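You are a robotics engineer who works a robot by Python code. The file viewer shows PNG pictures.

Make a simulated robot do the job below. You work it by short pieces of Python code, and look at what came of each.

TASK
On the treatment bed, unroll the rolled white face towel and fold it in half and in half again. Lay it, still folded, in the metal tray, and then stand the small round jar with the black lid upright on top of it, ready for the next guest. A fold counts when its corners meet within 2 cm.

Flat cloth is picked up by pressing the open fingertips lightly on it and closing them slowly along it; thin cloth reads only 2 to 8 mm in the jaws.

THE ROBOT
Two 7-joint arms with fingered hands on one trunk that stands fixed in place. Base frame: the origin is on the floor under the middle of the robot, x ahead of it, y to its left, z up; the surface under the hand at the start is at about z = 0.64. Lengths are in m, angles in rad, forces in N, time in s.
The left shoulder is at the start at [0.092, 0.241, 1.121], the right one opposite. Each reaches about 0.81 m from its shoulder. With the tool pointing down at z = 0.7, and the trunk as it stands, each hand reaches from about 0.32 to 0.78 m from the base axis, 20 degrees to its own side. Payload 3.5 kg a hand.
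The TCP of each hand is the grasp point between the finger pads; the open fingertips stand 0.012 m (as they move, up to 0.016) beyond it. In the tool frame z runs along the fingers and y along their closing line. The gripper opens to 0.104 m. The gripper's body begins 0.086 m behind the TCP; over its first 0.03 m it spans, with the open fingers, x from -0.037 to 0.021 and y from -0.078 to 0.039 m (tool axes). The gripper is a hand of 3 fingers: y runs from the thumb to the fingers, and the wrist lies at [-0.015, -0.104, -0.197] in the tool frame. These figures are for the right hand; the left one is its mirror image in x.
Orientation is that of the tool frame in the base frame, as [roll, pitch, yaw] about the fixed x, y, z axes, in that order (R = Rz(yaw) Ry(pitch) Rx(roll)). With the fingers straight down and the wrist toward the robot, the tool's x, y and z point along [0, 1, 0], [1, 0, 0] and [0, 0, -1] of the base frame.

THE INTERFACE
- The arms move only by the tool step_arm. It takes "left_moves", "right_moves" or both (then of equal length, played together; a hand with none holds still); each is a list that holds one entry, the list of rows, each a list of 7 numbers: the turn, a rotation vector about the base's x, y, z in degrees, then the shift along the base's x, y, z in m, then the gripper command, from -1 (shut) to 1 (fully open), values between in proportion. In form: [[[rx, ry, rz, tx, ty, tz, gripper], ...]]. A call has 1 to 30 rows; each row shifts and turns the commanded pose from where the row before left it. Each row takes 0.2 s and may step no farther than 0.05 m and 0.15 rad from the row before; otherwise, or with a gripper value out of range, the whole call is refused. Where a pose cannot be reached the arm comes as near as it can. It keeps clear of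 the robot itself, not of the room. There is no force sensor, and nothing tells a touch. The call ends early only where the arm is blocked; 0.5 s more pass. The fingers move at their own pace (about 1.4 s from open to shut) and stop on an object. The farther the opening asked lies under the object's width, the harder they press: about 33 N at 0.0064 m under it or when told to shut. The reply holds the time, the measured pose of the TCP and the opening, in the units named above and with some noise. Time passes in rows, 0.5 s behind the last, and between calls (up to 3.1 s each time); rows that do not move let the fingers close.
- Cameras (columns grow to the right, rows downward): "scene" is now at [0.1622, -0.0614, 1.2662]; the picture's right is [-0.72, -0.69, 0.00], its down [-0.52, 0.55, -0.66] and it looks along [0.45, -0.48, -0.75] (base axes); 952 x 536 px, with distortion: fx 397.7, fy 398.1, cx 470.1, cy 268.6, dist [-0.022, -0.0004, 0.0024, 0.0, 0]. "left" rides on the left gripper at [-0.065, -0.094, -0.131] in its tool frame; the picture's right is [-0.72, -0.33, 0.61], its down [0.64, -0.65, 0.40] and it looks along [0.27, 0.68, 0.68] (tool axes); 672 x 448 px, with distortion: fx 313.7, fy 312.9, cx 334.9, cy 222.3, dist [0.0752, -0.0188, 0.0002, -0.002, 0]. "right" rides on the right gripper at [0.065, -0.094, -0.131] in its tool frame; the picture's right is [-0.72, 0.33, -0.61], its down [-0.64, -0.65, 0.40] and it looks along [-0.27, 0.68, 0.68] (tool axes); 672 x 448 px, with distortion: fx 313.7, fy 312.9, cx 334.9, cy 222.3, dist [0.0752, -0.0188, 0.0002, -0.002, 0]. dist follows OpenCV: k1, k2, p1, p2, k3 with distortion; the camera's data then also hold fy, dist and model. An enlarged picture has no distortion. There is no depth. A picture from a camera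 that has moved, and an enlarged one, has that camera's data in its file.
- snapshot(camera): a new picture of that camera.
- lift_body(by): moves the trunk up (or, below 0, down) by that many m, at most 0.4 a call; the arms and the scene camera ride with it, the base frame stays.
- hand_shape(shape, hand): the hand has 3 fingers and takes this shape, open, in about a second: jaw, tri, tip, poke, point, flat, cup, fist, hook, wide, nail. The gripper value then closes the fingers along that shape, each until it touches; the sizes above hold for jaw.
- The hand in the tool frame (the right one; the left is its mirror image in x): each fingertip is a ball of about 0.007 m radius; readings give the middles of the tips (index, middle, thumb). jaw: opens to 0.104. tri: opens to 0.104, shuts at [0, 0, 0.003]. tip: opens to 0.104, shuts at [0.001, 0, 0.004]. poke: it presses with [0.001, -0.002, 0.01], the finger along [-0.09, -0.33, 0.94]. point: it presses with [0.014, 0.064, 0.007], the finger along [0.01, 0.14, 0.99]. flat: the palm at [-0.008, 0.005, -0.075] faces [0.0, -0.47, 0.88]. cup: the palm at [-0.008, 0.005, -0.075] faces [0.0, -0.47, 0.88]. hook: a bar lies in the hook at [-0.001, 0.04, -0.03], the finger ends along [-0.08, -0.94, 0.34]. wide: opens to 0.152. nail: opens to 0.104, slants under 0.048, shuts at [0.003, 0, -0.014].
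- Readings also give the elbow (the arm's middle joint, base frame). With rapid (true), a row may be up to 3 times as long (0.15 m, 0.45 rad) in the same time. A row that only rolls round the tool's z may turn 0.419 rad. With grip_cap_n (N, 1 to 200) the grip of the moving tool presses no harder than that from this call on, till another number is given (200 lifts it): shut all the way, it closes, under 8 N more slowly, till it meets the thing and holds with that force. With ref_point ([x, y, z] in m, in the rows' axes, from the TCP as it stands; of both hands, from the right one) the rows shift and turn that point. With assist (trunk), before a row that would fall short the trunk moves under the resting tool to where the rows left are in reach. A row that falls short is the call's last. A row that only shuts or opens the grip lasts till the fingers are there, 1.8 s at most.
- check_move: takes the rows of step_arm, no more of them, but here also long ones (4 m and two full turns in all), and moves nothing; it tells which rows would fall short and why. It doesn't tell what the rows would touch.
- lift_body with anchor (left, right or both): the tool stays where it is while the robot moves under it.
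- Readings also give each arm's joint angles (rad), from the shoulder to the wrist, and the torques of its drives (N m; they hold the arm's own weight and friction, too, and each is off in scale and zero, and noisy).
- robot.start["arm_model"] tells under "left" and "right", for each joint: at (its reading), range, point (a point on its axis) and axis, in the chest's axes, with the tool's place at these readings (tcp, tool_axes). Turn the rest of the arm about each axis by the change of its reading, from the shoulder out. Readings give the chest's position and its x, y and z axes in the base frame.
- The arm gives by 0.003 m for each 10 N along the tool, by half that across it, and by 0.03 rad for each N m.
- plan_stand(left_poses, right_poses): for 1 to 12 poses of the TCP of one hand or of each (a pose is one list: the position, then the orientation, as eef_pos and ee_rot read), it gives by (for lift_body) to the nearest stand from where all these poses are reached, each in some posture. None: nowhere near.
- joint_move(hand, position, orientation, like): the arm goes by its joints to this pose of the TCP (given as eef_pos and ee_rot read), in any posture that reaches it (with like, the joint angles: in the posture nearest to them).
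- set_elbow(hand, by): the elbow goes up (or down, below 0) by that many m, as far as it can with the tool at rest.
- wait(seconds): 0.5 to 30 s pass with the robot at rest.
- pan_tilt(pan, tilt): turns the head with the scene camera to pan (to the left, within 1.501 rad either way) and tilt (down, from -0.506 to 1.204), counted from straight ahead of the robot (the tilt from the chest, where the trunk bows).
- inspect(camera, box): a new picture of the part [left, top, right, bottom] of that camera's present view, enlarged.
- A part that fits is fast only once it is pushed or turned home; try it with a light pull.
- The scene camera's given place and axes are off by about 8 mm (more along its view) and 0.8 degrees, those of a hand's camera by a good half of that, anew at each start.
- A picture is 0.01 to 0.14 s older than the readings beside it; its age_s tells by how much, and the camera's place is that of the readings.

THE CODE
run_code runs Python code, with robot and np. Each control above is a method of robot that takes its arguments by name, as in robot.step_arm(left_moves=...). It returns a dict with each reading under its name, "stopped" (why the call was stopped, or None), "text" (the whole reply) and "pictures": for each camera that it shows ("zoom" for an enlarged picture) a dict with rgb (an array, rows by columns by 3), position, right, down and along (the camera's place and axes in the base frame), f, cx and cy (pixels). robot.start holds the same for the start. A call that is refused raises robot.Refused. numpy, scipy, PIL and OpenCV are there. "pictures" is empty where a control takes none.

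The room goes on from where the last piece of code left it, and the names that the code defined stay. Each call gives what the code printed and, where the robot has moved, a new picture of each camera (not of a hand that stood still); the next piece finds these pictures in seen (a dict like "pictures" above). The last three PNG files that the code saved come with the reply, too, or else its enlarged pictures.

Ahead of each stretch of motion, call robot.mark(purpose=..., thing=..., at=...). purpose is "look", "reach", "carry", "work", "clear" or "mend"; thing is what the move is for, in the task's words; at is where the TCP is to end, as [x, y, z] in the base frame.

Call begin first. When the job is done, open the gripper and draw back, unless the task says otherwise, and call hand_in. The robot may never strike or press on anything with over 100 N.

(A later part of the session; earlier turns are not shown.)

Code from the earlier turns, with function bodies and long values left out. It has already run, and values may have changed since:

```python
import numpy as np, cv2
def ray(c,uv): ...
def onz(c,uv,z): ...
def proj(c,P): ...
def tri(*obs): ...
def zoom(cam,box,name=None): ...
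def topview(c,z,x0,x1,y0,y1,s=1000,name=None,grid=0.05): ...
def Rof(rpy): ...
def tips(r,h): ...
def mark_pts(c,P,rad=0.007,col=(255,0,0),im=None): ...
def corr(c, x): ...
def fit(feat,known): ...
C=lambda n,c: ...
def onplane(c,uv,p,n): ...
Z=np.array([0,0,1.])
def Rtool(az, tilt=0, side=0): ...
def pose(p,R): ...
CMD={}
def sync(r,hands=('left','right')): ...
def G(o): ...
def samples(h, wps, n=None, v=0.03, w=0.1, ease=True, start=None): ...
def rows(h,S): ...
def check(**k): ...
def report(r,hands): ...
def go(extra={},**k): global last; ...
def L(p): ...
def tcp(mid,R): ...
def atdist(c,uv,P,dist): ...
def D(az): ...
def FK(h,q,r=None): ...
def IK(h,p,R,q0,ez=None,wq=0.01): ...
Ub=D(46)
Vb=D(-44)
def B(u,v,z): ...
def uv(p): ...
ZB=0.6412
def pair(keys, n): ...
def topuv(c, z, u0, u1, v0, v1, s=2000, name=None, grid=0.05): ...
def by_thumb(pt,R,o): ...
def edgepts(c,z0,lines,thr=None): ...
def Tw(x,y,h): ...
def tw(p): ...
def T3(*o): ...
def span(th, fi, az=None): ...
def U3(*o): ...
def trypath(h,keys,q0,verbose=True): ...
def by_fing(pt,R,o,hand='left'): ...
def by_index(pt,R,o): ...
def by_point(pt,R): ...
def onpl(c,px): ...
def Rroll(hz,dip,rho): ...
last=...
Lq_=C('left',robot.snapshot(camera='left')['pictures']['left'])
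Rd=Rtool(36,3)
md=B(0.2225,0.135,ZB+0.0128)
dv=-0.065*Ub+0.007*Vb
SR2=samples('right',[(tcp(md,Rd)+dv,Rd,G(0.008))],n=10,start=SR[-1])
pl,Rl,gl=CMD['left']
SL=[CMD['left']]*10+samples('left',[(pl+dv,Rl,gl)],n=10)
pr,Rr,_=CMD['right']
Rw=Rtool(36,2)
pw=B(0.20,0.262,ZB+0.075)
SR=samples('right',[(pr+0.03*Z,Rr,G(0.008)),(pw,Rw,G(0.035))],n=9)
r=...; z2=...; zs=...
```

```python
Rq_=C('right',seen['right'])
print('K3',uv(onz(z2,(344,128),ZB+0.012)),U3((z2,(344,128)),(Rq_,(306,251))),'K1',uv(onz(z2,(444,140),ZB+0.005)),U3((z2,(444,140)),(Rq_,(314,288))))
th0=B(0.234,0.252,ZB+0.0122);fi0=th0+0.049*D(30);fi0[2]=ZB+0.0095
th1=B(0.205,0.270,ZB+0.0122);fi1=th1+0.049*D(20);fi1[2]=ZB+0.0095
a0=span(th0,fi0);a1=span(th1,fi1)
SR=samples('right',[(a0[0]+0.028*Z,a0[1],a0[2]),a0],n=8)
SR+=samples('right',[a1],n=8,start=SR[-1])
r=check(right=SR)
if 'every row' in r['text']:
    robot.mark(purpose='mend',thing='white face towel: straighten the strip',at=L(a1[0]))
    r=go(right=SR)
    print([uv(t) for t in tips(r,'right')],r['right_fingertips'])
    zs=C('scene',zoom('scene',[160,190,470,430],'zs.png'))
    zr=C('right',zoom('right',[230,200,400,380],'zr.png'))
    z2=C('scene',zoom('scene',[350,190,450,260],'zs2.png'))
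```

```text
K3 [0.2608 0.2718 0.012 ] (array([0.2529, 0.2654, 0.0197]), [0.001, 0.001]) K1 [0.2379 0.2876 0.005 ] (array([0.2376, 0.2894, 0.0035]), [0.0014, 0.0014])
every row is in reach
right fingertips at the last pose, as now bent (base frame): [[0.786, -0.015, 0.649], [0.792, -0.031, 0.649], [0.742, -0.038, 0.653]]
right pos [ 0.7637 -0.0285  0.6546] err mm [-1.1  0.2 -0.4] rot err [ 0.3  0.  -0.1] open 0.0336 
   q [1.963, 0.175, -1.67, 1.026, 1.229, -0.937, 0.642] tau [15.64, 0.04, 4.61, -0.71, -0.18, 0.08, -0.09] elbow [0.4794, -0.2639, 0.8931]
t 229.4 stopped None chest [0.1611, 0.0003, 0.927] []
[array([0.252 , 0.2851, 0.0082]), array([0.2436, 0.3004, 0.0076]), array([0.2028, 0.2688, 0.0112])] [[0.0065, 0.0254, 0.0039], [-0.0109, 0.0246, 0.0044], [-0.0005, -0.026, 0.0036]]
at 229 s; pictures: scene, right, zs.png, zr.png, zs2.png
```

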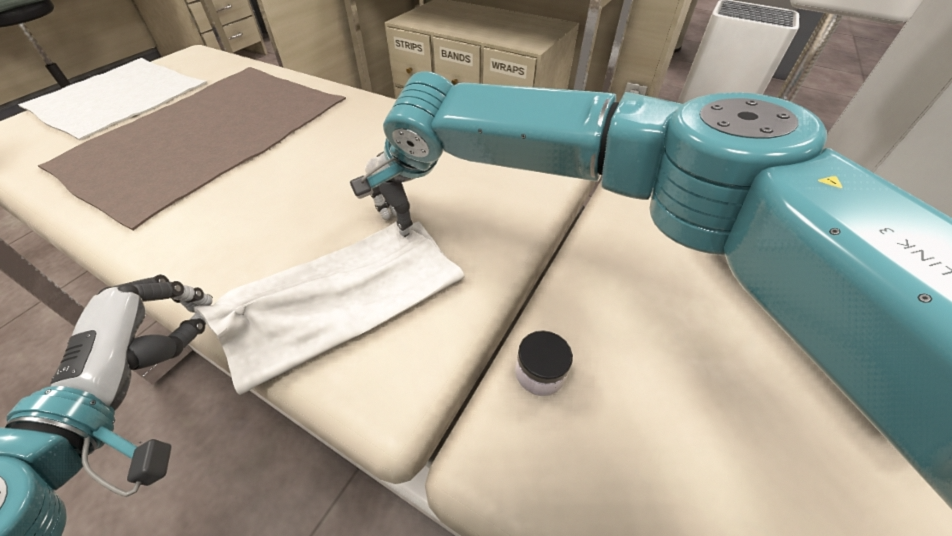

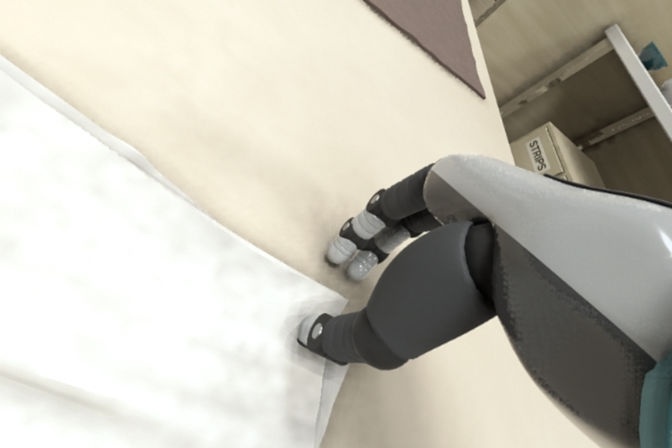

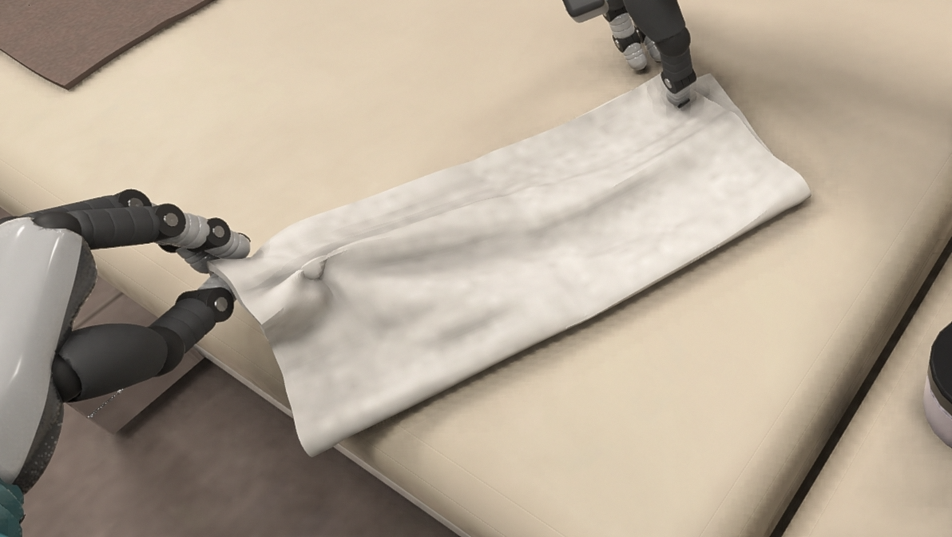

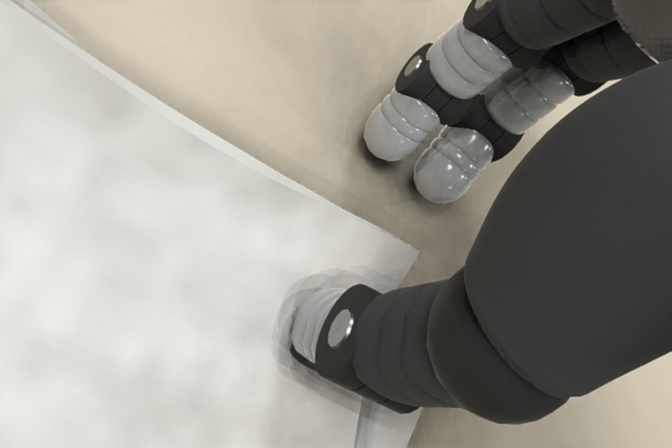

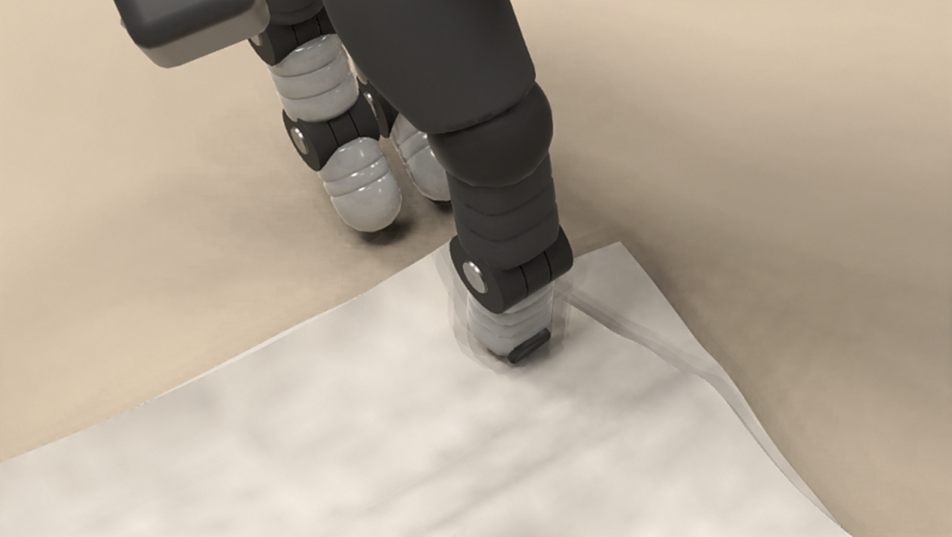

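```python
th1=B(0.205,0.270,ZB+0.0122)
SR=[]
for d,az,h in[(0.046,25,0.0092),(0.042,29,0.0088),(0.038,31,0.0086),(0.034,31,0.0086),(0.030,31,0.0086),(0.026,31,0.0088)]:
    f=th1+d*D(az);f[2]=ZB+h;SR.append(span(th1,f))
r=check(right=SR)
if 'every row' in r['text']:
    robot.mark(purpose='mend',thing='white face towel: pinch the far top corner',at=L(SR[-1][0]))
    r=go(right=SR)
    print([uv(t) for t in tips(r,'right')],r['right_fingertips'])
    zr=C('right',zoom('right',[240,220,400,370],'zr.png'))
    z2=C('scene',zoom('scene',[360,195,440,255],'zs2.png'))
    zl=C('left',zoom('left',[520,160,672,290],'zl.png'))
```

```text
every row is in reach
right fingertips at the last pose, as now bent (base frame): [[0.771, -0.013, 0.647], [0.78, -0.028, 0.647], [0.731, -0.044, 0.654]]
right pos [ 0.7528 -0.0321  0.655 ] err mm [-0.3 -1.9  0.3] rot err [-0.2 -0.1 -0. ] open 0.0134 
   q [1.946, 0.166, -1.611, 0.955, 1.382, -0.979, 0.305] tau [16.16, -0.38, 4.86, 0.2, -0.22, 0.41, 0.05] elbow [0.4802, -0.2636, 0.8906]
t 231.2 stopped None chest [0.1612, 0.0003, 0.9269] []
[array([0.2274, 0.271 , 0.0102]), array([0.2245, 0.2885, 0.0094]), array([0.2061, 0.2711, 0.0126])] [[0.0063, 0.0101, 0.0023], [-0.0113, 0.012, 0.0029], [0.0007, -0.0106, 0.0026]]
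at 231 s; pictures: scene, right, zr.png, zs2.png, zl.png
```

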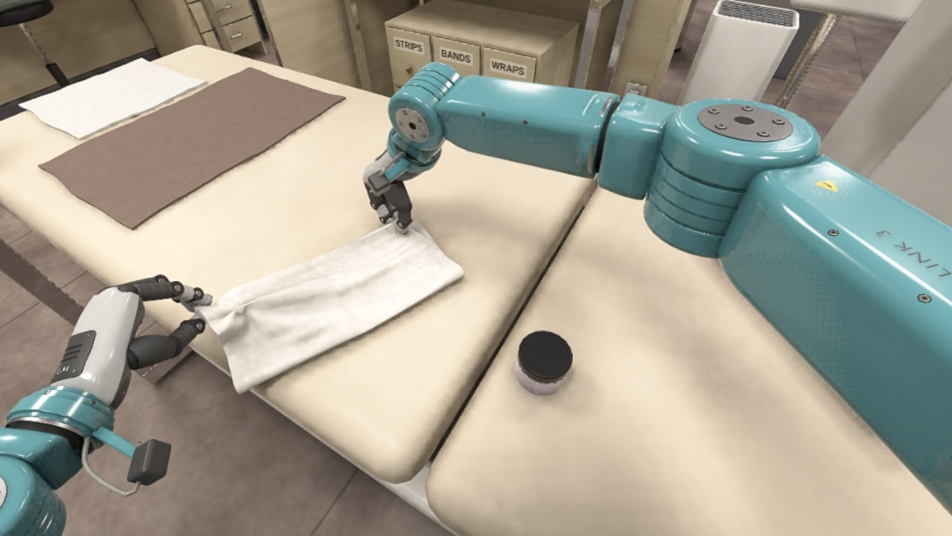

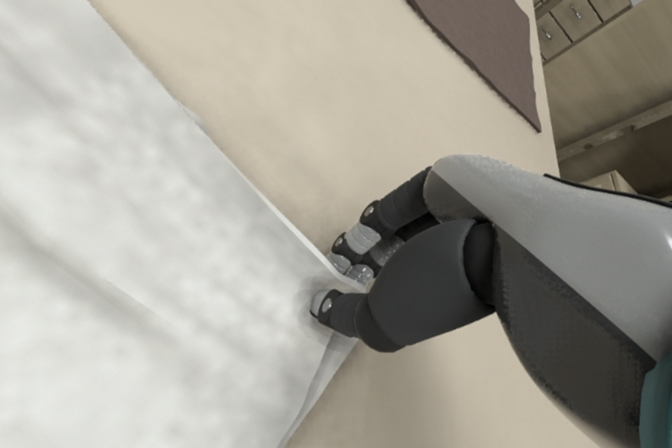

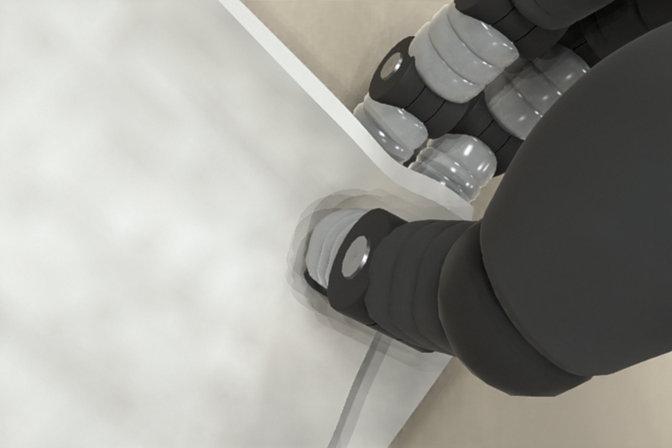

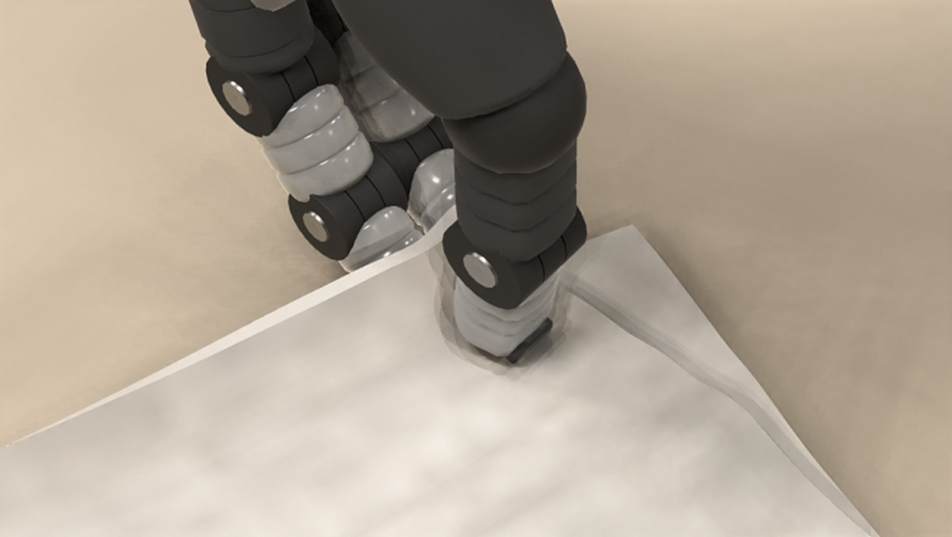

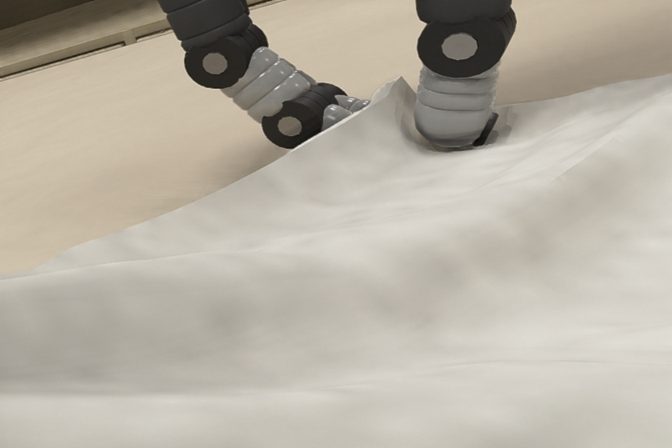

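```python
pr,Rr,_=CMD['right']
pe=pr-0.002*Rr[:,1]+0.001*Z
SR=samples('right',[(pe,Rr,-1.0)],n=4,ease=False);SR+=[SR[-1]]*2
Rr2=Rtool(28,-15)
pu=pe+0.04*Z-0.012*D(24)-0.002*D(-66)
SR+=samples('right',[(pu,Rr2,-1.0)],n=7,start=SR[-1])
r=check(right=SR)
if 'every row' in r['text']:
    robot.mark(purpose='mend',thing='white face towel: lift the far top corner',at=L(pu))
    r=go(right=SR,extra=dict(grip_cap_n=10))
    print([uv(t) for t in tips(r,'right')],r['right_fingertips'],r['left_opening'])
    zs=C('scene',zoom('scene',[160,170,480,430],'zs.png'))
    zr=C('right',zoom('right',[150,200,420,448],'zr.png'))
    zl=C('left',zoom('left',[310,140,672,448],'zl.png'))
```

```text
every row is in reach
right fingertips at the last pose, as now bent (base frame): [[0.745, -0.026, 0.69], [0.755, -0.04, 0.69], [0.73, -0.039, 0.696]]
right pos [ 0.7402 -0.0338  0.6954] err mm [ 0.6  0.5 -0.5] rot err [ 0.1 -0.2 -0.2] open 0.0045 
   q [2.026, 0.103, -1.576, 0.864, 1.457, -1.19, 0.298] tau [17.43, -0.35, 5.1, 0.29, -0.08, 0.28, 0.05] elbow [0.4797, -0.244, 0.917]
t 234.4 stopped None chest [0.1613, 0.0003, 0.9269] []
[array([0.2153, 0.262 , 0.0498]), array([0.2074, 0.2789, 0.0495]), array([0.1995, 0.2633, 0.054 ])] [[0.0072, 0.0079, 0.0025], [-0.0113, 0.0058, 0.0033], [0.0011, -0.0073, 0.0021]] 0.0037
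at 234 s; pictures: scene, right, zs.png, zr.png, zl.png
```

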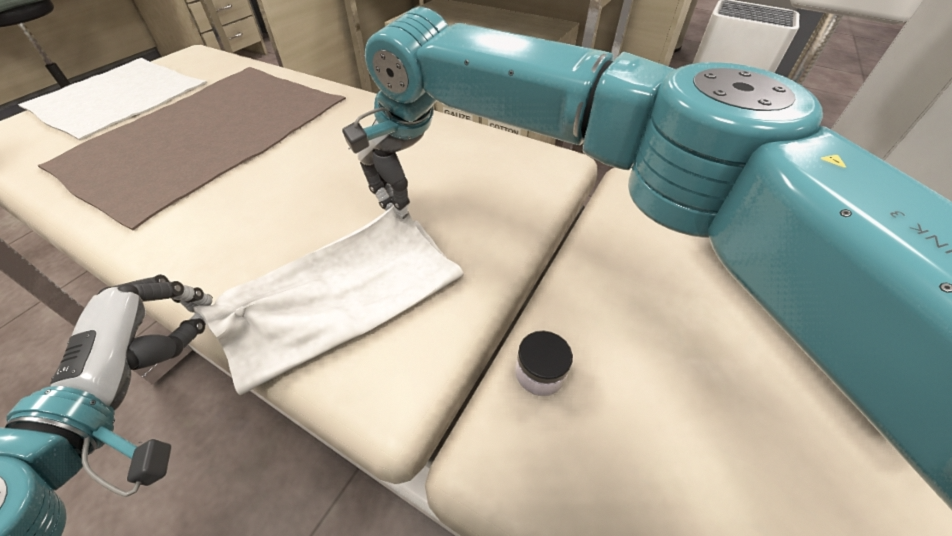

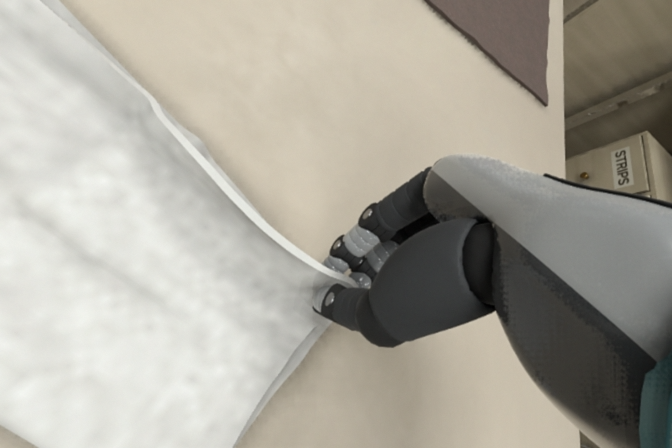

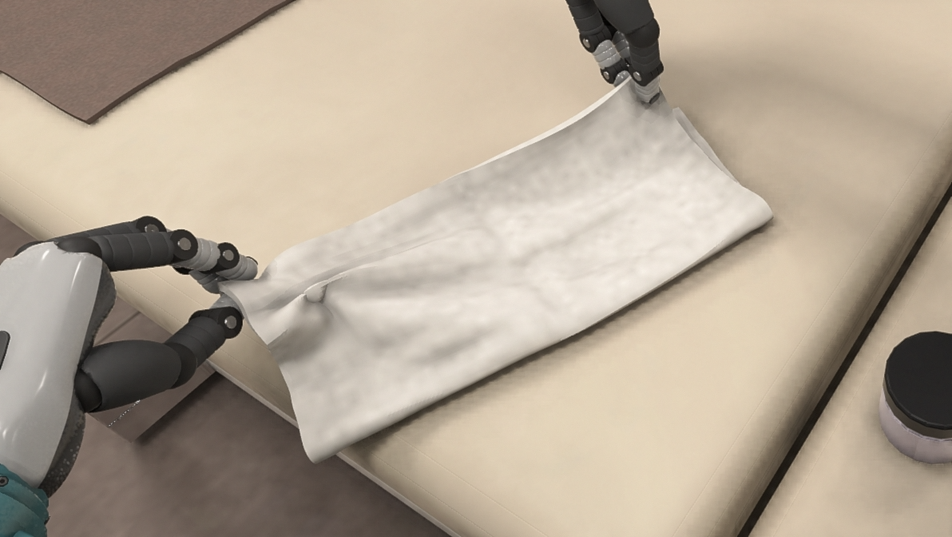

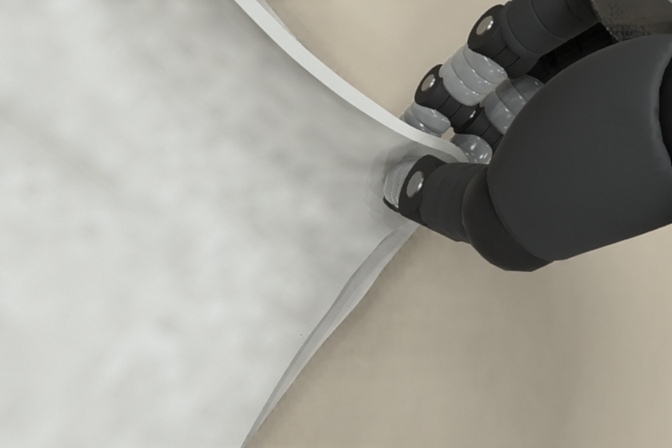

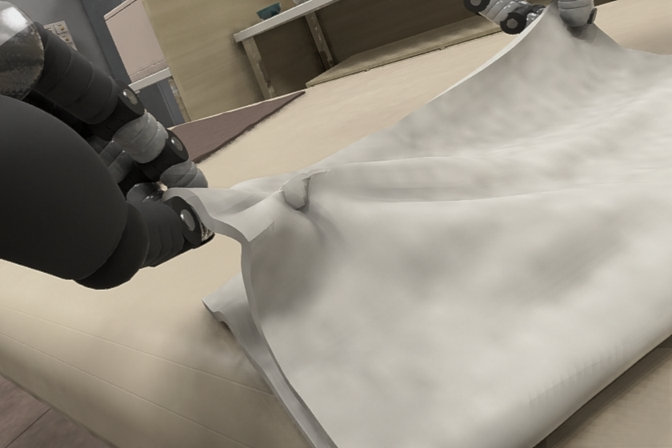

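```python
print('K1 before lift',uv(onz(z2,(632,225),ZB+0.005)))
print('bottom far edge now',[np.round(uv(onz(zs,p,ZB+0.005)),4) for p in[(678,107),(700,135),(725,168)]])
print('far edge before',[np.round(uv(onz(z2,p,ZB+0.005)),4) for p in[(700,310),(760,390),(870,528)]])
print('K2',uv(onz(zl,(203,303),ZB+0.004)),uv(onz(zl,(205,307),ZB+0.002)))
print('apex near',uv(onz(zs,(316,463),ZB+0.003)),'far',uv(onz(zs,(773,216),ZB+0.009)))
print('knot',U3((zl,(297,193)),(zs,(316,293))))
print([uv(t) for t in tips(last,'left')] if 'left_eef_pos' in last else None,uv(np.array(last['left_eef_pos'])))
a=topuv(zs,ZB+0.008,0.04,0.36,-0.06,0.34,s=2200,name='t.png',grid=0.02)
zl2=C('left',zoom('left',[300,230,440,360],'zl.png'))
zs2=C('scene',zoom('scene',[170,270,270,350],'zs2.png'))
```

```text
K1 before lift [0.2059 0.3065 0.005 ]
bottom far edge now [array([0.2058, 0.305 , 0.005 ]), array([0.1739, 0.2872, 0.005 ]), array([0.1395, 0.2673, 0.005 ])]
far edge before [array([0.1833, 0.2941, 0.005 ]), array([0.1636, 0.2825, 0.005 ]), array([0.1305, 0.2643, 0.005 ])]
K2 [0.3325 0.0337 0.004 ] [0.332  0.0336 0.002 ]
apex near [ 0.2163 -0.0269  0.003 ] far [0.0851 0.2418 0.009 ]
knot (array([0.2575, 0.0358, 0.0552]), [0.0005, 0.0005])
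[array([0.2906, 0.0231, 0.0696]), array([0.3011, 0.0129, 0.0636]), array([0.2846, 0.0112, 0.06  ])] [0.2884 0.0137 0.0656]
at 234 s; pictures: t.png, zl.png, zs2.png
```

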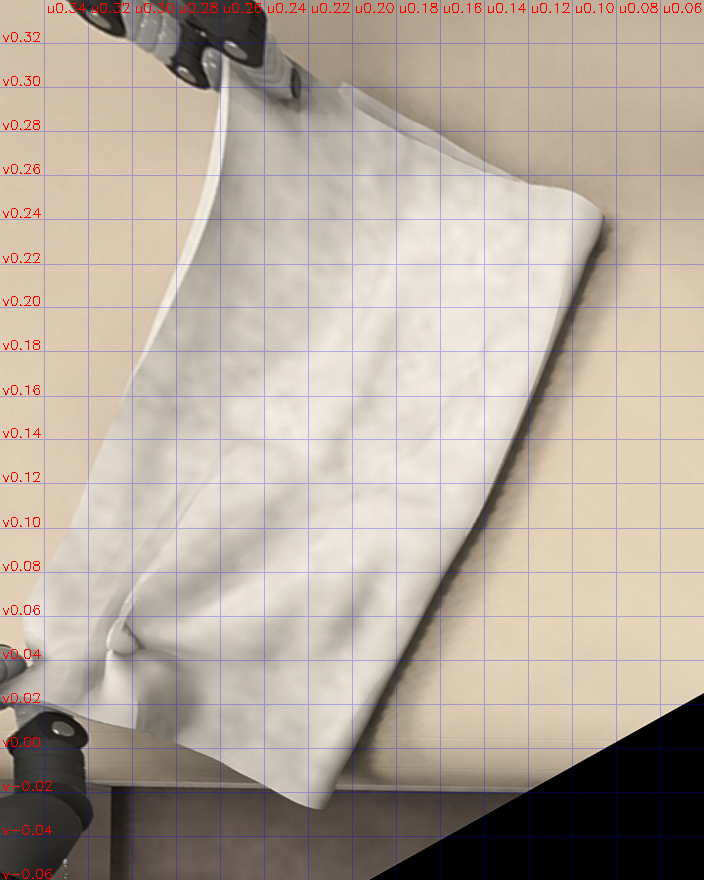

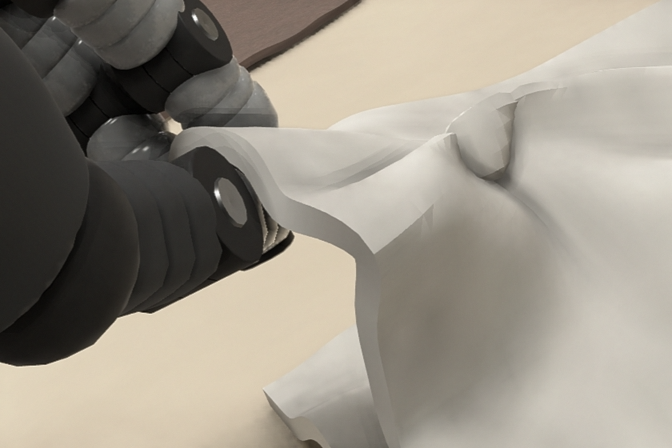

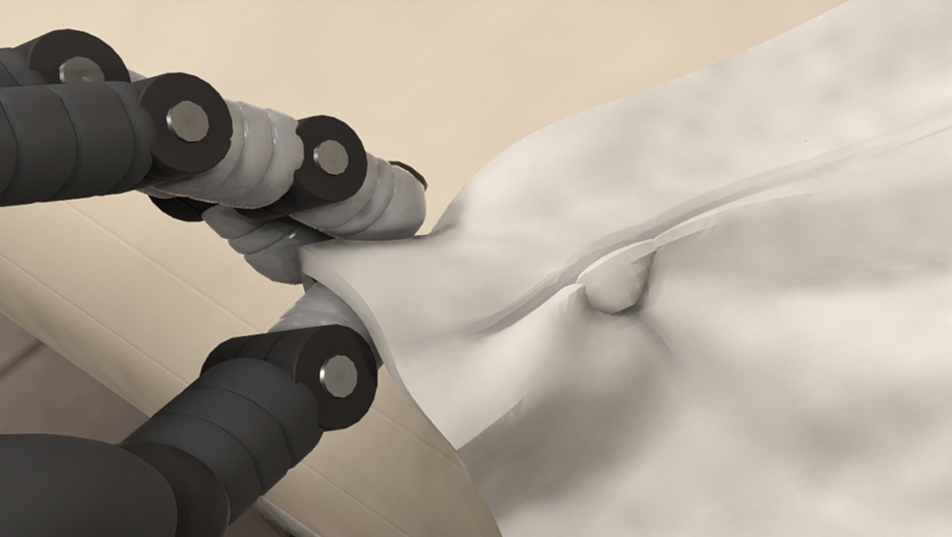

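```python
e1=np.array([0.900,0.436]);e2=np.array([-0.436,0.900])
K1=np.array([0.206,0.306]);K2=np.array([0.332,0.0337])
def Sx(K,a,b,h): q=K+a*e1+b*e2; return B(q[0],q[1],ZB+h)
Rr2=Rtool(22,-17)
Rg2=Rroll(-43,42,62)
wr=[(Sx(K1,-0.026,-0.022,0.060),Rr2,-1.0),(Sx(K1,-0.020,-0.0165,0.040),Rr2,-1.0),(Sx(K1,-0.0125,-0.0165,0.0195),Rr2,-1.0)]
wl=[(Sx(K2,-0.040,0.006,0.064),Rroll(-37,42,62),-1.0),(Sx(K2,-0.029,0.010,0.046),Rg2,-1.0),(Sx(K2,-0.021,0.012,0.029),Rg2,-1.0)]
SR=samples('right',wr,n=12);SL=samples('left',wl,n=12)
print(np.round([np.linalg.norm(a[0]-b[0]) for a,b in zip(SL,SR)],3))
r=check(left=SL,right=SR)
if 'every row' in r['text']:
    robot.mark(purpose='work',thing='fold the white face towel in half: lay the top corners on the bottom ones',at=L(SR[-1][0]))
    r=go(left=SL,right=SR)
    print([uv(t) for t in tips(r,'right')],[uv(t) for t in tips(r,'left')],r['left_opening'],r['right_opening'])
    zs=C('scene',zoom('scene',[160,170,480,430],'zs.png'))
    zr=C('right',zoom('right',[200,200,420,420],'zr.png'))
    zl=C('left',zoom('left',[280,170,560,448],'zl.png'))
```

```text
[0.266 0.268 0.27  0.271 0.272 0.273 0.274 0.275 0.274 0.273 0.272 0.272]
every row is in reach
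left fingertips at the last pose, as now bent (base frame): [[0.649, 0.194, 0.674], [0.652, 0.209, 0.668], [0.638, 0.2, 0.664]]
right fingertips at the last pose, as now bent (base frame): [[0.755, -0.042, 0.655], [0.76, -0.059, 0.656], [0.743, -0.053, 0.661]]
left pos [0.6437 0.2003 0.6689] err mm [-0.6  0.4 -1.3] rot err [-0.  -0.1 -0.3] open 0.0037 
   q [1.66, 1.189, -1.822, 2.051, -0.906, -0.579, 2.555] tau [7.86, 2.57, 7.03, 1.43, -0.3, -0.57, -0.25] elbow [0.303, 0.5115, 0.8587]
right pos [ 0.7524 -0.0505  0.6608] err mm [ 1.6 -0.3  0.1] rot err [ 0.  -0.2  0. ] open 0.0044 
   q [1.984, 0.061, -1.621, 0.728, 1.471, -1.161, 0.311] tau [16.84, -0.66, 4.18, -0.11, -0.11, 0.42, 0.06] elbow [0.4816, -0.2274, 0.9008]
t 237.0 stopped None chest [0.161, -0.0012, 0.9259] []
[array([0.212 , 0.2833, 0.0149]), array([0.2018, 0.2982, 0.0148]), array([0.1963, 0.283 , 0.0197])] [array([0.3072, 0.0434, 0.0313]), array([0.3203, 0.0368, 0.0257]), array([0.3045, 0.0314, 0.0221])] 0.0037 0.0044
at 237 s; pictures: scene, right, left, zs.png, zr.png, zl.png
```

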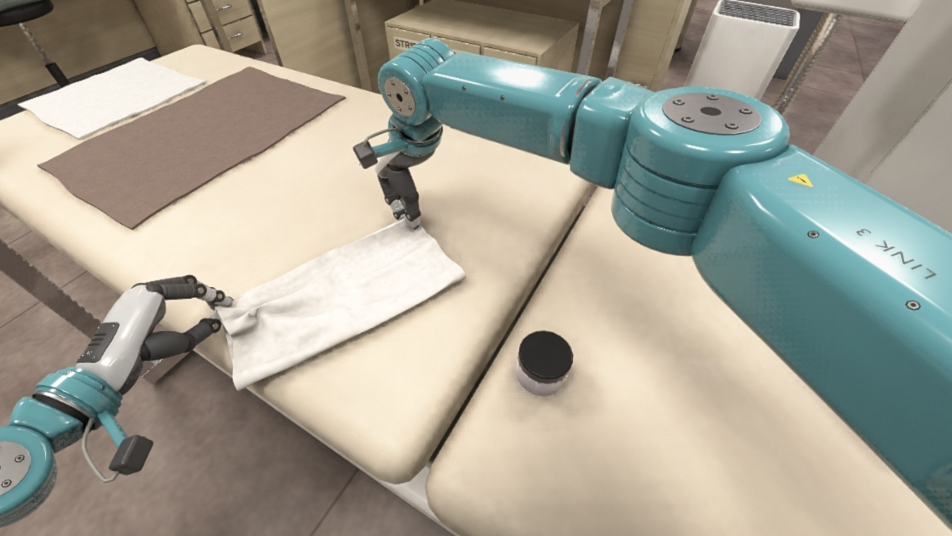

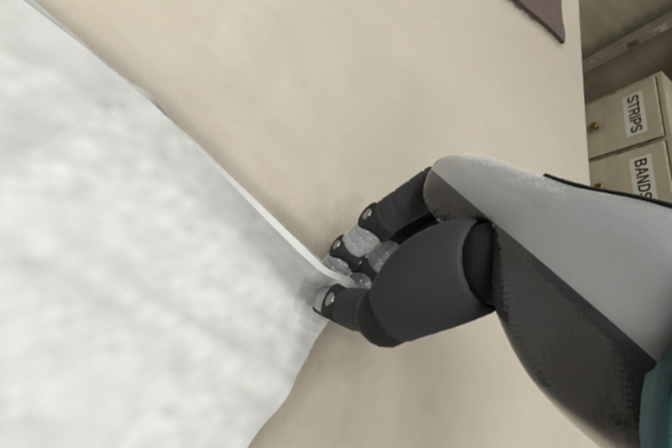

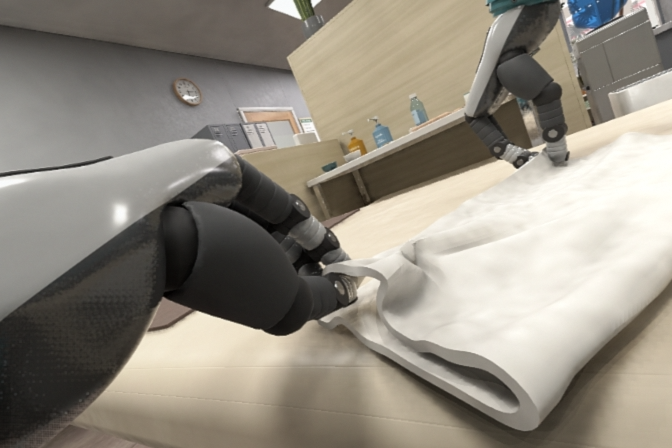

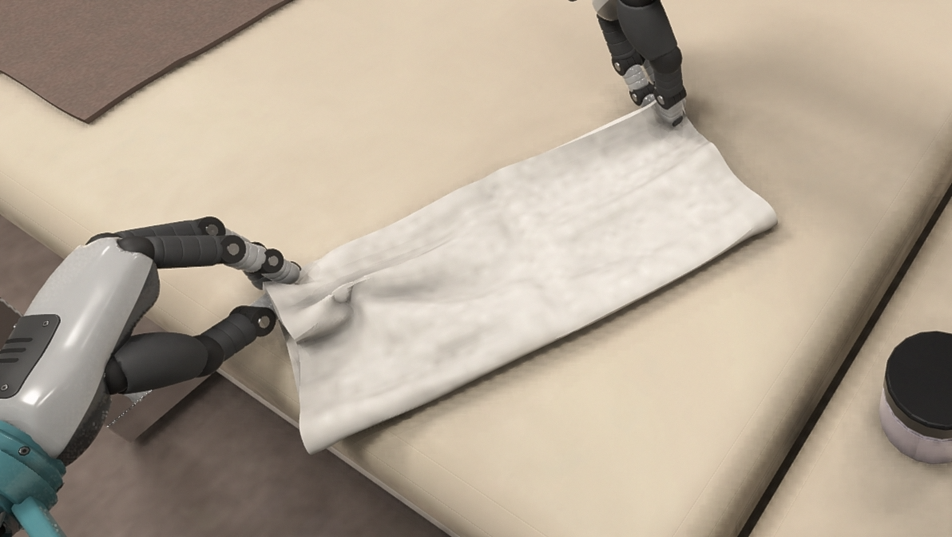

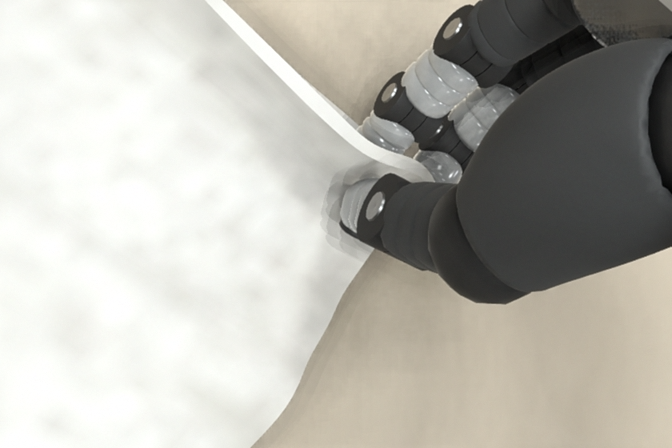

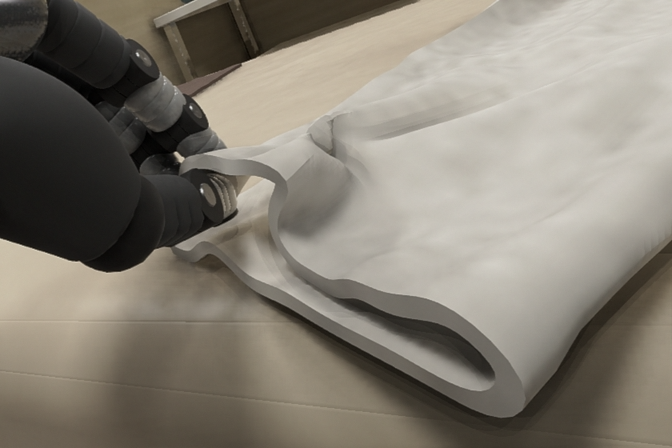

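```python
a=topuv(zs,ZB+0.008,0.04,0.36,-0.06,0.34,s=2200,name='t.png',grid=0.02)
z2=C('scene',zoom('scene',[380,200,480,290],'zs2.png'))
zl2=C('left',zoom('left',[290,230,420,360],'zl.png'))
def st(p,K): q=uv(p)[:2]-K; return np.round([q@e1,q@e2,p[2]-ZB],4)
print('apex far',st(onz(zs,(777,220),ZB+0.009),K1),'near',st(onz(zs,(311,454),ZB+0.004),K2))
print('far edge',[st(onz(zs,p,ZB+0.012),K1) for p in[(688,118),(712,143),(735,178),(765,203)]])
print('K2',st(onz(zl,(173,250),ZB+0.003),K2))
```

```text
apex far [-0.1414 -0.0051  0.009 ] near [-0.1245 -0.0042  0.004 ]
far edge [array([-0.0232, -0.0044,  0.012 ]), array([-0.0562, -0.0037,  0.012 ]), array([-0.0951, -0.0088,  0.012 ]), array([-0.1264, -0.0046,  0.012 ])]
K2 [-0.002  -0.0011  0.003 ]
at 237 s; pictures: t.png, zs2.png, zl.png
```

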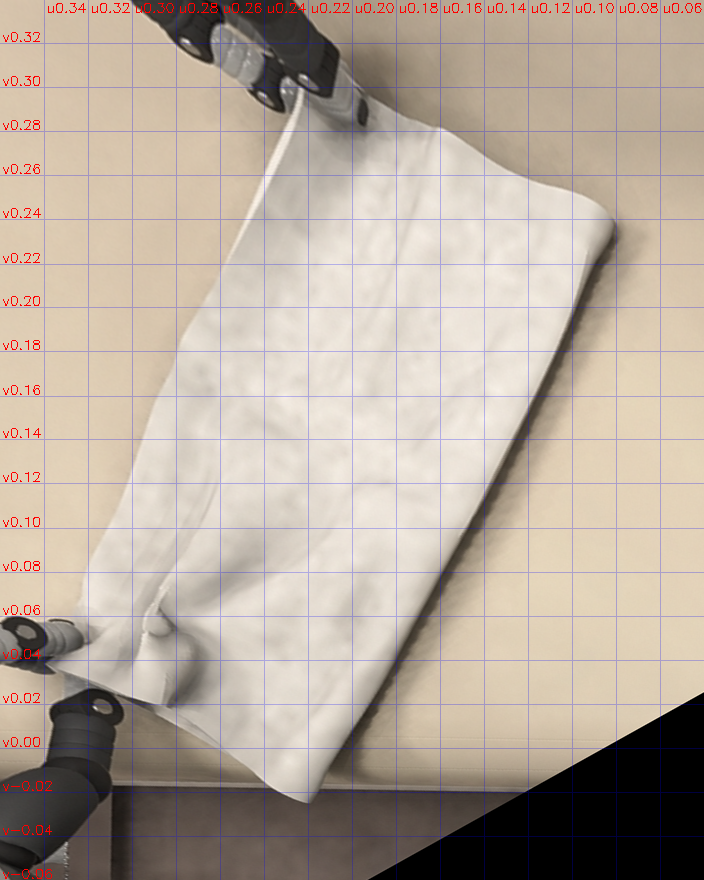

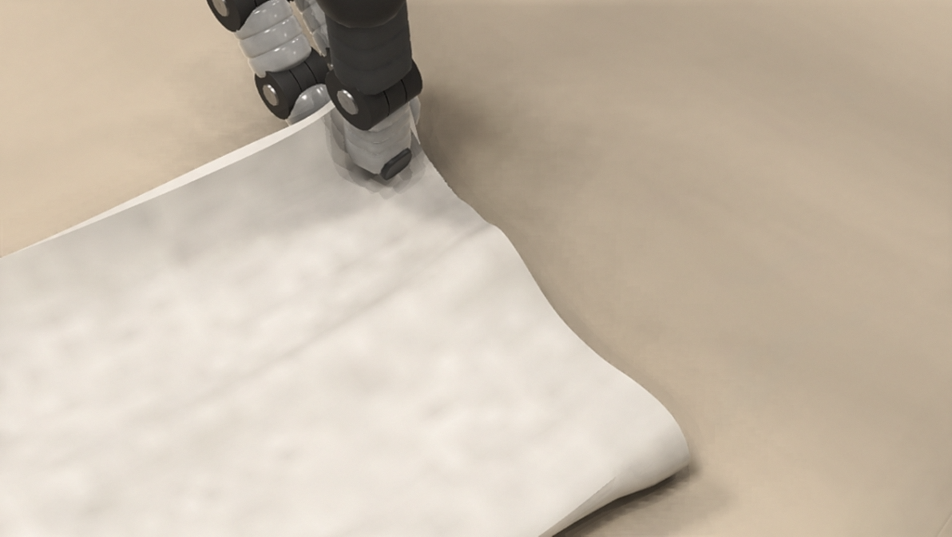

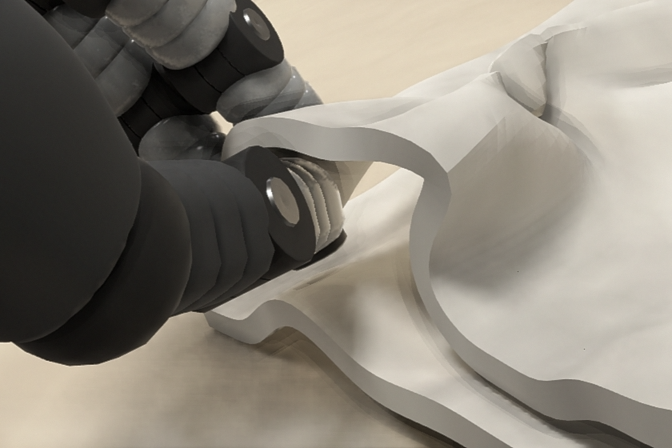

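```python
pr,Rr,_=CMD['right'];pl,Rl,_=CMD['left']
thr=pr+Rr@np.array([0,-0.0075,0.0025]);thl=pl+Rl@np.array([0,-0.0075,0.002])
E1=e1[0]*Ub+e1[1]*Vb;E2=e2[0]*Ub+e2[1]*Vb
# right: thumb holds the top layer down while the fingers leave outward
t2=thr-0.003*Z
SR=[]
for d,h in[(0.019,0.0135),(0.025,0.013),(0.031,0.013),(0.038,0.0135),(0.044,0.015)]:
    f=t2+d*D(22);f[2]=ZB+h;SR.append(span(t2,f))
Rw=Rtool(35,5);pw=B(0.13,0.30,ZB+0.09)
SR+=samples('right',[(SR[-1][0]+0.025*Z+0.004*E1,SR[-1][1],SR[-1][2]),(pw,Rw,G(0.03))],n=10,start=SR[-1])
# left
o=0.018
SL=samples('left',[(by_thumb(thl,Rl,o),Rl,G(o))],n=4,ease=False)
SL+=samples('left',[(by_thumb(thl+0.010*E1-0.012*E2,Rl,o),Rl,G(o)),(by_thumb(thl+0.012*E1-0.035*E2+0.004*Z,Rl,0.025),Rl,G(0.025)),(by_thumb(thl-0.005*E1-0.065*E2+0.012*Z,Rl,0.03),Rl,G(0.03))],n=11,start=SL[-1],v=0.015)
r=check(left=SL,right=SR)
if 'every row' in r['text']:
    robot.mark(purpose='clear',thing='white face towel',at=L(pw))
    r=go(left=SL,right=SR)
    zs=C('scene',zoom('scene',[160,170,480,430],'zs.png'))
    z2=C('scene',zoom('scene',[370,190,480,290],'zs2.png'))
    zl=C('left',zoom('left',[300,170,560,400],'zl.png'))
```

```text
every row is in reach
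left fingertips at the last pose, as now bent (base frame): [[0.631, 0.253, 0.696], [0.636, 0.268, 0.691], [0.622, 0.259, 0.686]]
right fingertips at the last pose, as now bent (base frame): [[0.714, -0.102, 0.729], [0.722, -0.118, 0.728], [0.704, -0.116, 0.728]]
left pos [0.626  0.26   0.6915] err mm [-1.6  1.1 -0.9] rot err [ 0.1 -0.  -0.2] open 0.0294 
   q [1.613, 1.393, -1.723, 2.075, -1.124, -0.424, 2.779] tau [6.5, 3.8, 6.86, 1.05, -0.13, -0.58, -0.22] elbow [0.2516, 0.5341, 0.882]
right pos [ 0.7109 -0.1122  0.7303] err mm [-0.2 -0.3 -0.9] rot err [ 0.3 -0.1 -0. ] open 0.0312 
   q [2.068, 0.66, -1.621, 1.607, 1.302, -0.855, 0.452] tau [15.18, -0.04, 7.21, -0.42, -0.08, 0.5, 0.03] elbow [0.4324, -0.4014, 0.9251]
t 240.6 stopped None chest [0.1591, -0.0002, 0.9258] []
at 241 s; pictures: scene, right, left, zs.png, zs2.png, zl.png
```

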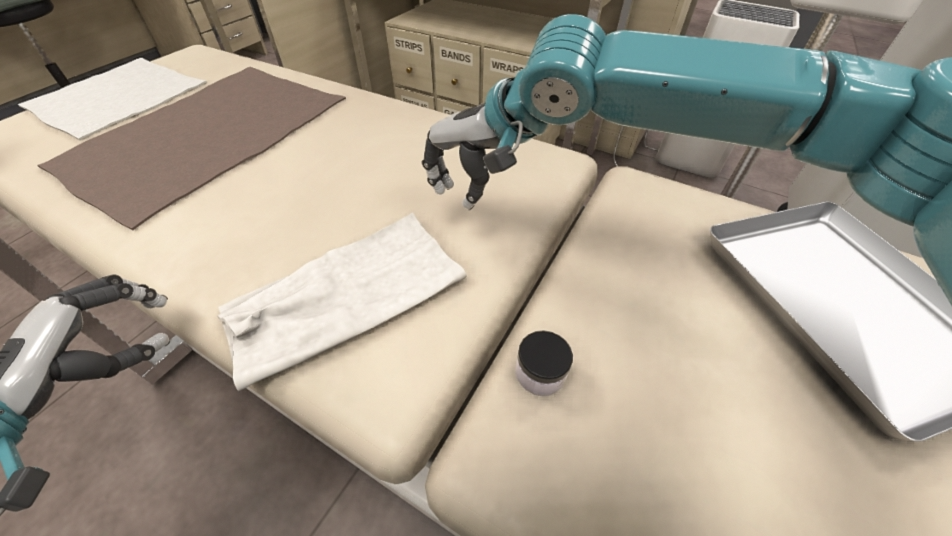

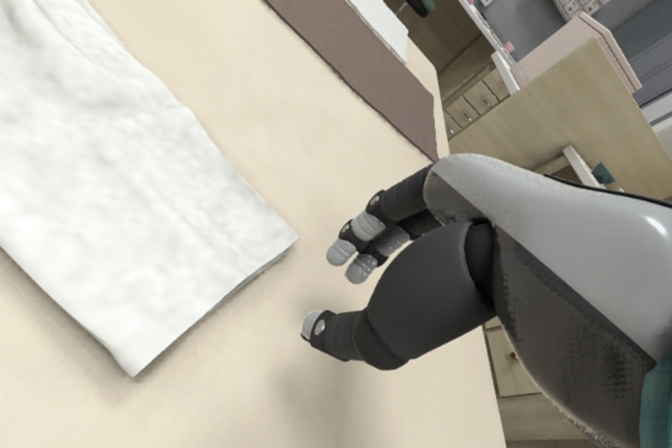

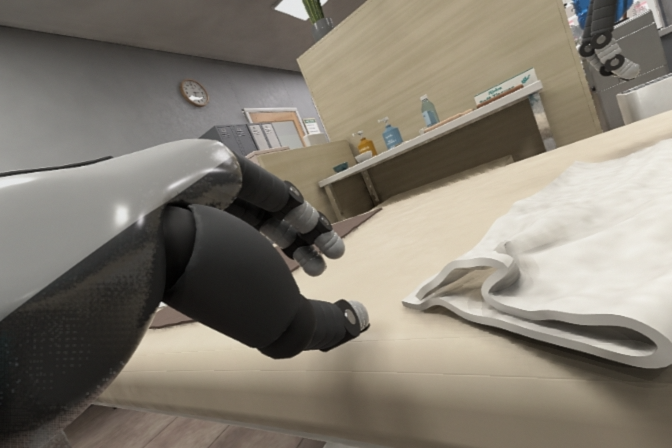

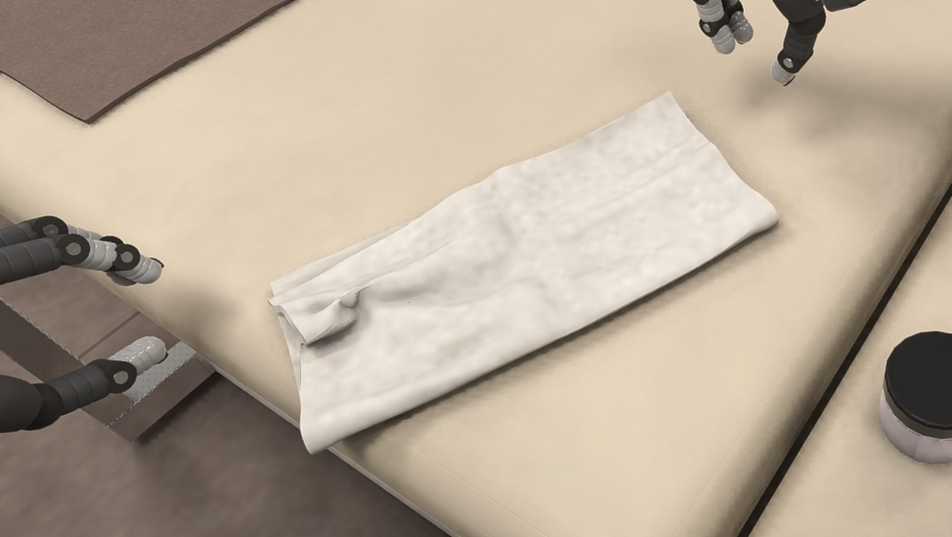

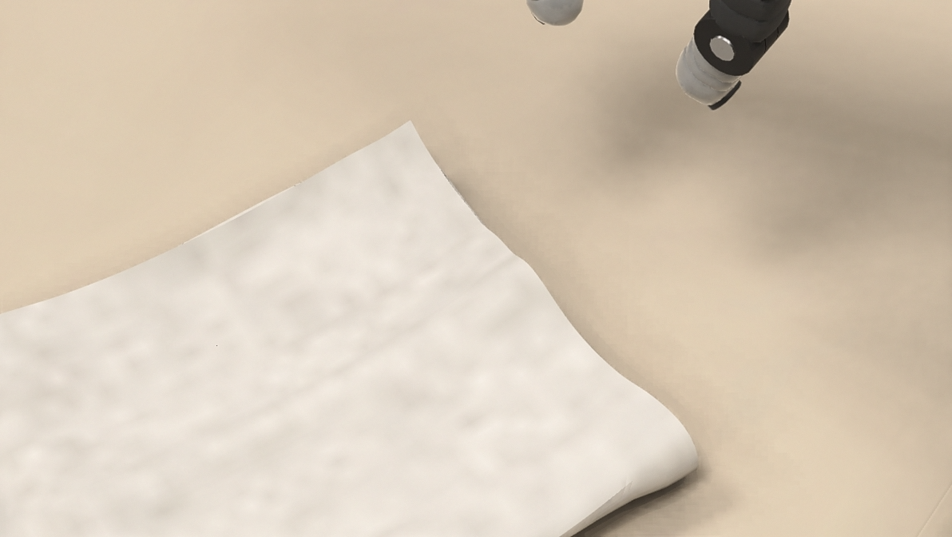

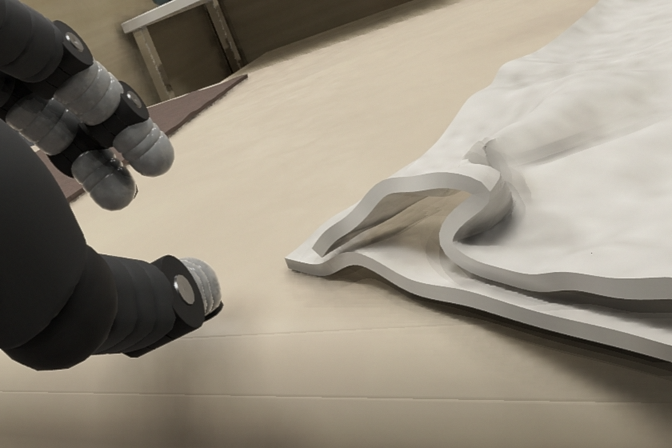

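```python
z3=C('scene',zoom('scene',[205,290,275,395],'zs3.png'))
zr=C('right',zoom('right',[210,190,330,310],'zr.png'))
zl2=C('left',zoom('left',[470,270,672,400],'zl2.png'))
print('K3',st(onz(z2,(411,121),ZB+0.012),K1),'K1?',st(onz(z2,(447,177),ZB+0.005),K1))
```

```text
K3 [0.0122 0.     0.012 ] K1? [-0.0079 -0.0003  0.005 ]
at 241 s; pictures: zs3.png, zr.png, zl2.png
```

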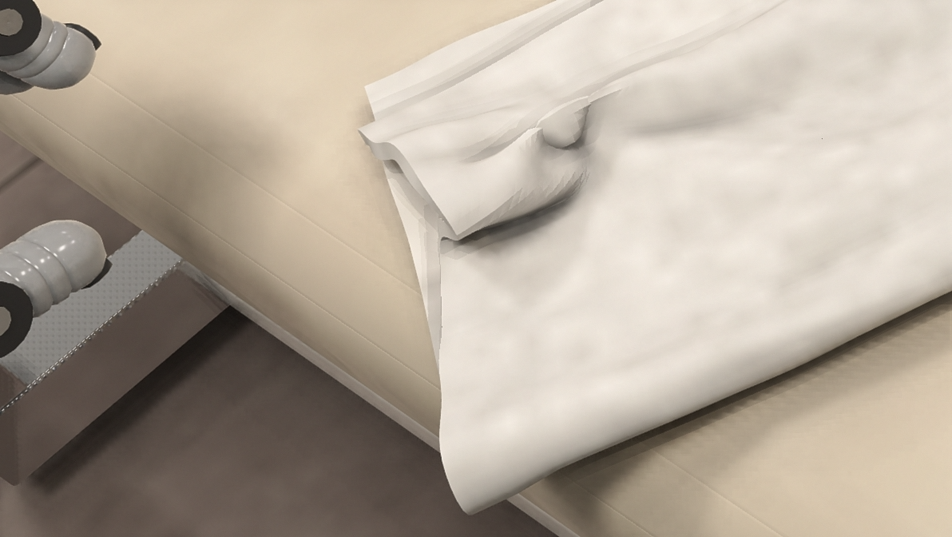

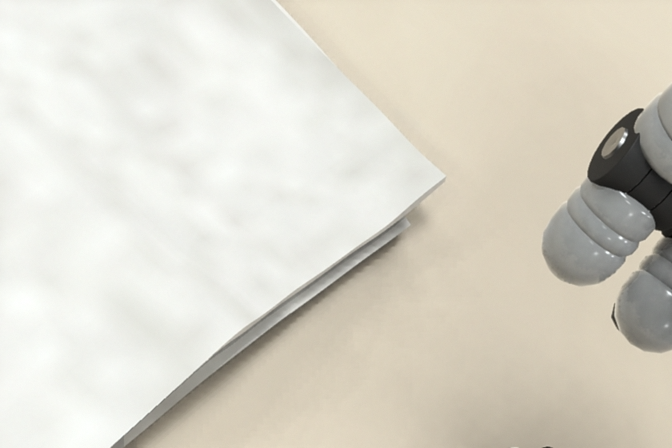

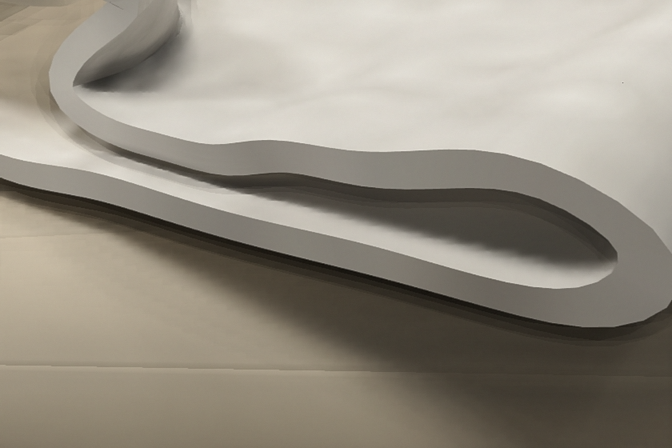

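```python
Lq_=C('left',seen['left'])
P4,er=tri((zl,(316,250)),(z3,(360,130)));print('K4',st(P4,K2),er)
P2,er=tri((zl,(286,260)),(z3,(365,87)));print('K2',st(P2,K2),er)
P,er=tri((zl,(497,178)),(z3,(456,236)));print('shoulder',st(P,K2),er)
P,er=tri((zl,(385,183)),(z3,(388,146)));print('crest',st(P,K2),er)
P,er=tri((zl,(480,152)),(z3,(562,122)));print('knot',st(P,K2),er)
P,er=tri((zl2,(672,280)),(z3,(470,514)));print('apex',st(P,K2),er)
P3,er=tri((zr,(446,178)),(z2,(411,121)));print('K3',st(P3,K1),er)
P1,er=tri((zr,(409,222)),(z2,(446,176)));print('K1',st(P1,K1),er)
for h in(0.011,0.014,0.017): print(h,st(onz(zr,(446,178),ZB+h),K1),st(onz(z2,(411,121),ZB+h),K1))
print(st(onz(zr,(409,222),ZB+0.005),K1))
print(zr['position'],uv(zr['position']))
```

```text
K4 [-0.0092  0.0004  0.0089] [0.0002, 0.0002]
K2 [0.0121 0.0026 0.0012] [0.0001, 0.0001]
shoulder [-0.0708  0.016   0.0274] [0.0002, 0.0002]
crest [-0.0392  0.0099  0.0294] [0.0007, 0.0007]
knot [-0.0485  0.044   0.0229] [0.0, 0.0]
apex [-0.1253 -0.004   0.0043] [0.0001, 0.0001]
K3 [ 0.0071 -0.002   0.0158] [0.0007, 0.0007]
K1 [-0.0022  0.0012  0.0024] [0.0018, 0.0018]
0.011 [ 0.0109 -0.0017  0.011 ] [0.0133 0.0005 0.011 ]
0.014 [ 0.0079 -0.0018  0.014 ] [ 0.0101 -0.001   0.014 ]
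0.017 [ 0.0049 -0.002   0.017 ] [ 0.0068 -0.0024  0.017 ]
[-0.0021  0.0008  0.005 ]
[ 0.5831 -0.1175  0.8564] [0.037  0.2118 0.2152]
at 241 s; pictures: none, as the robot has not moved
```

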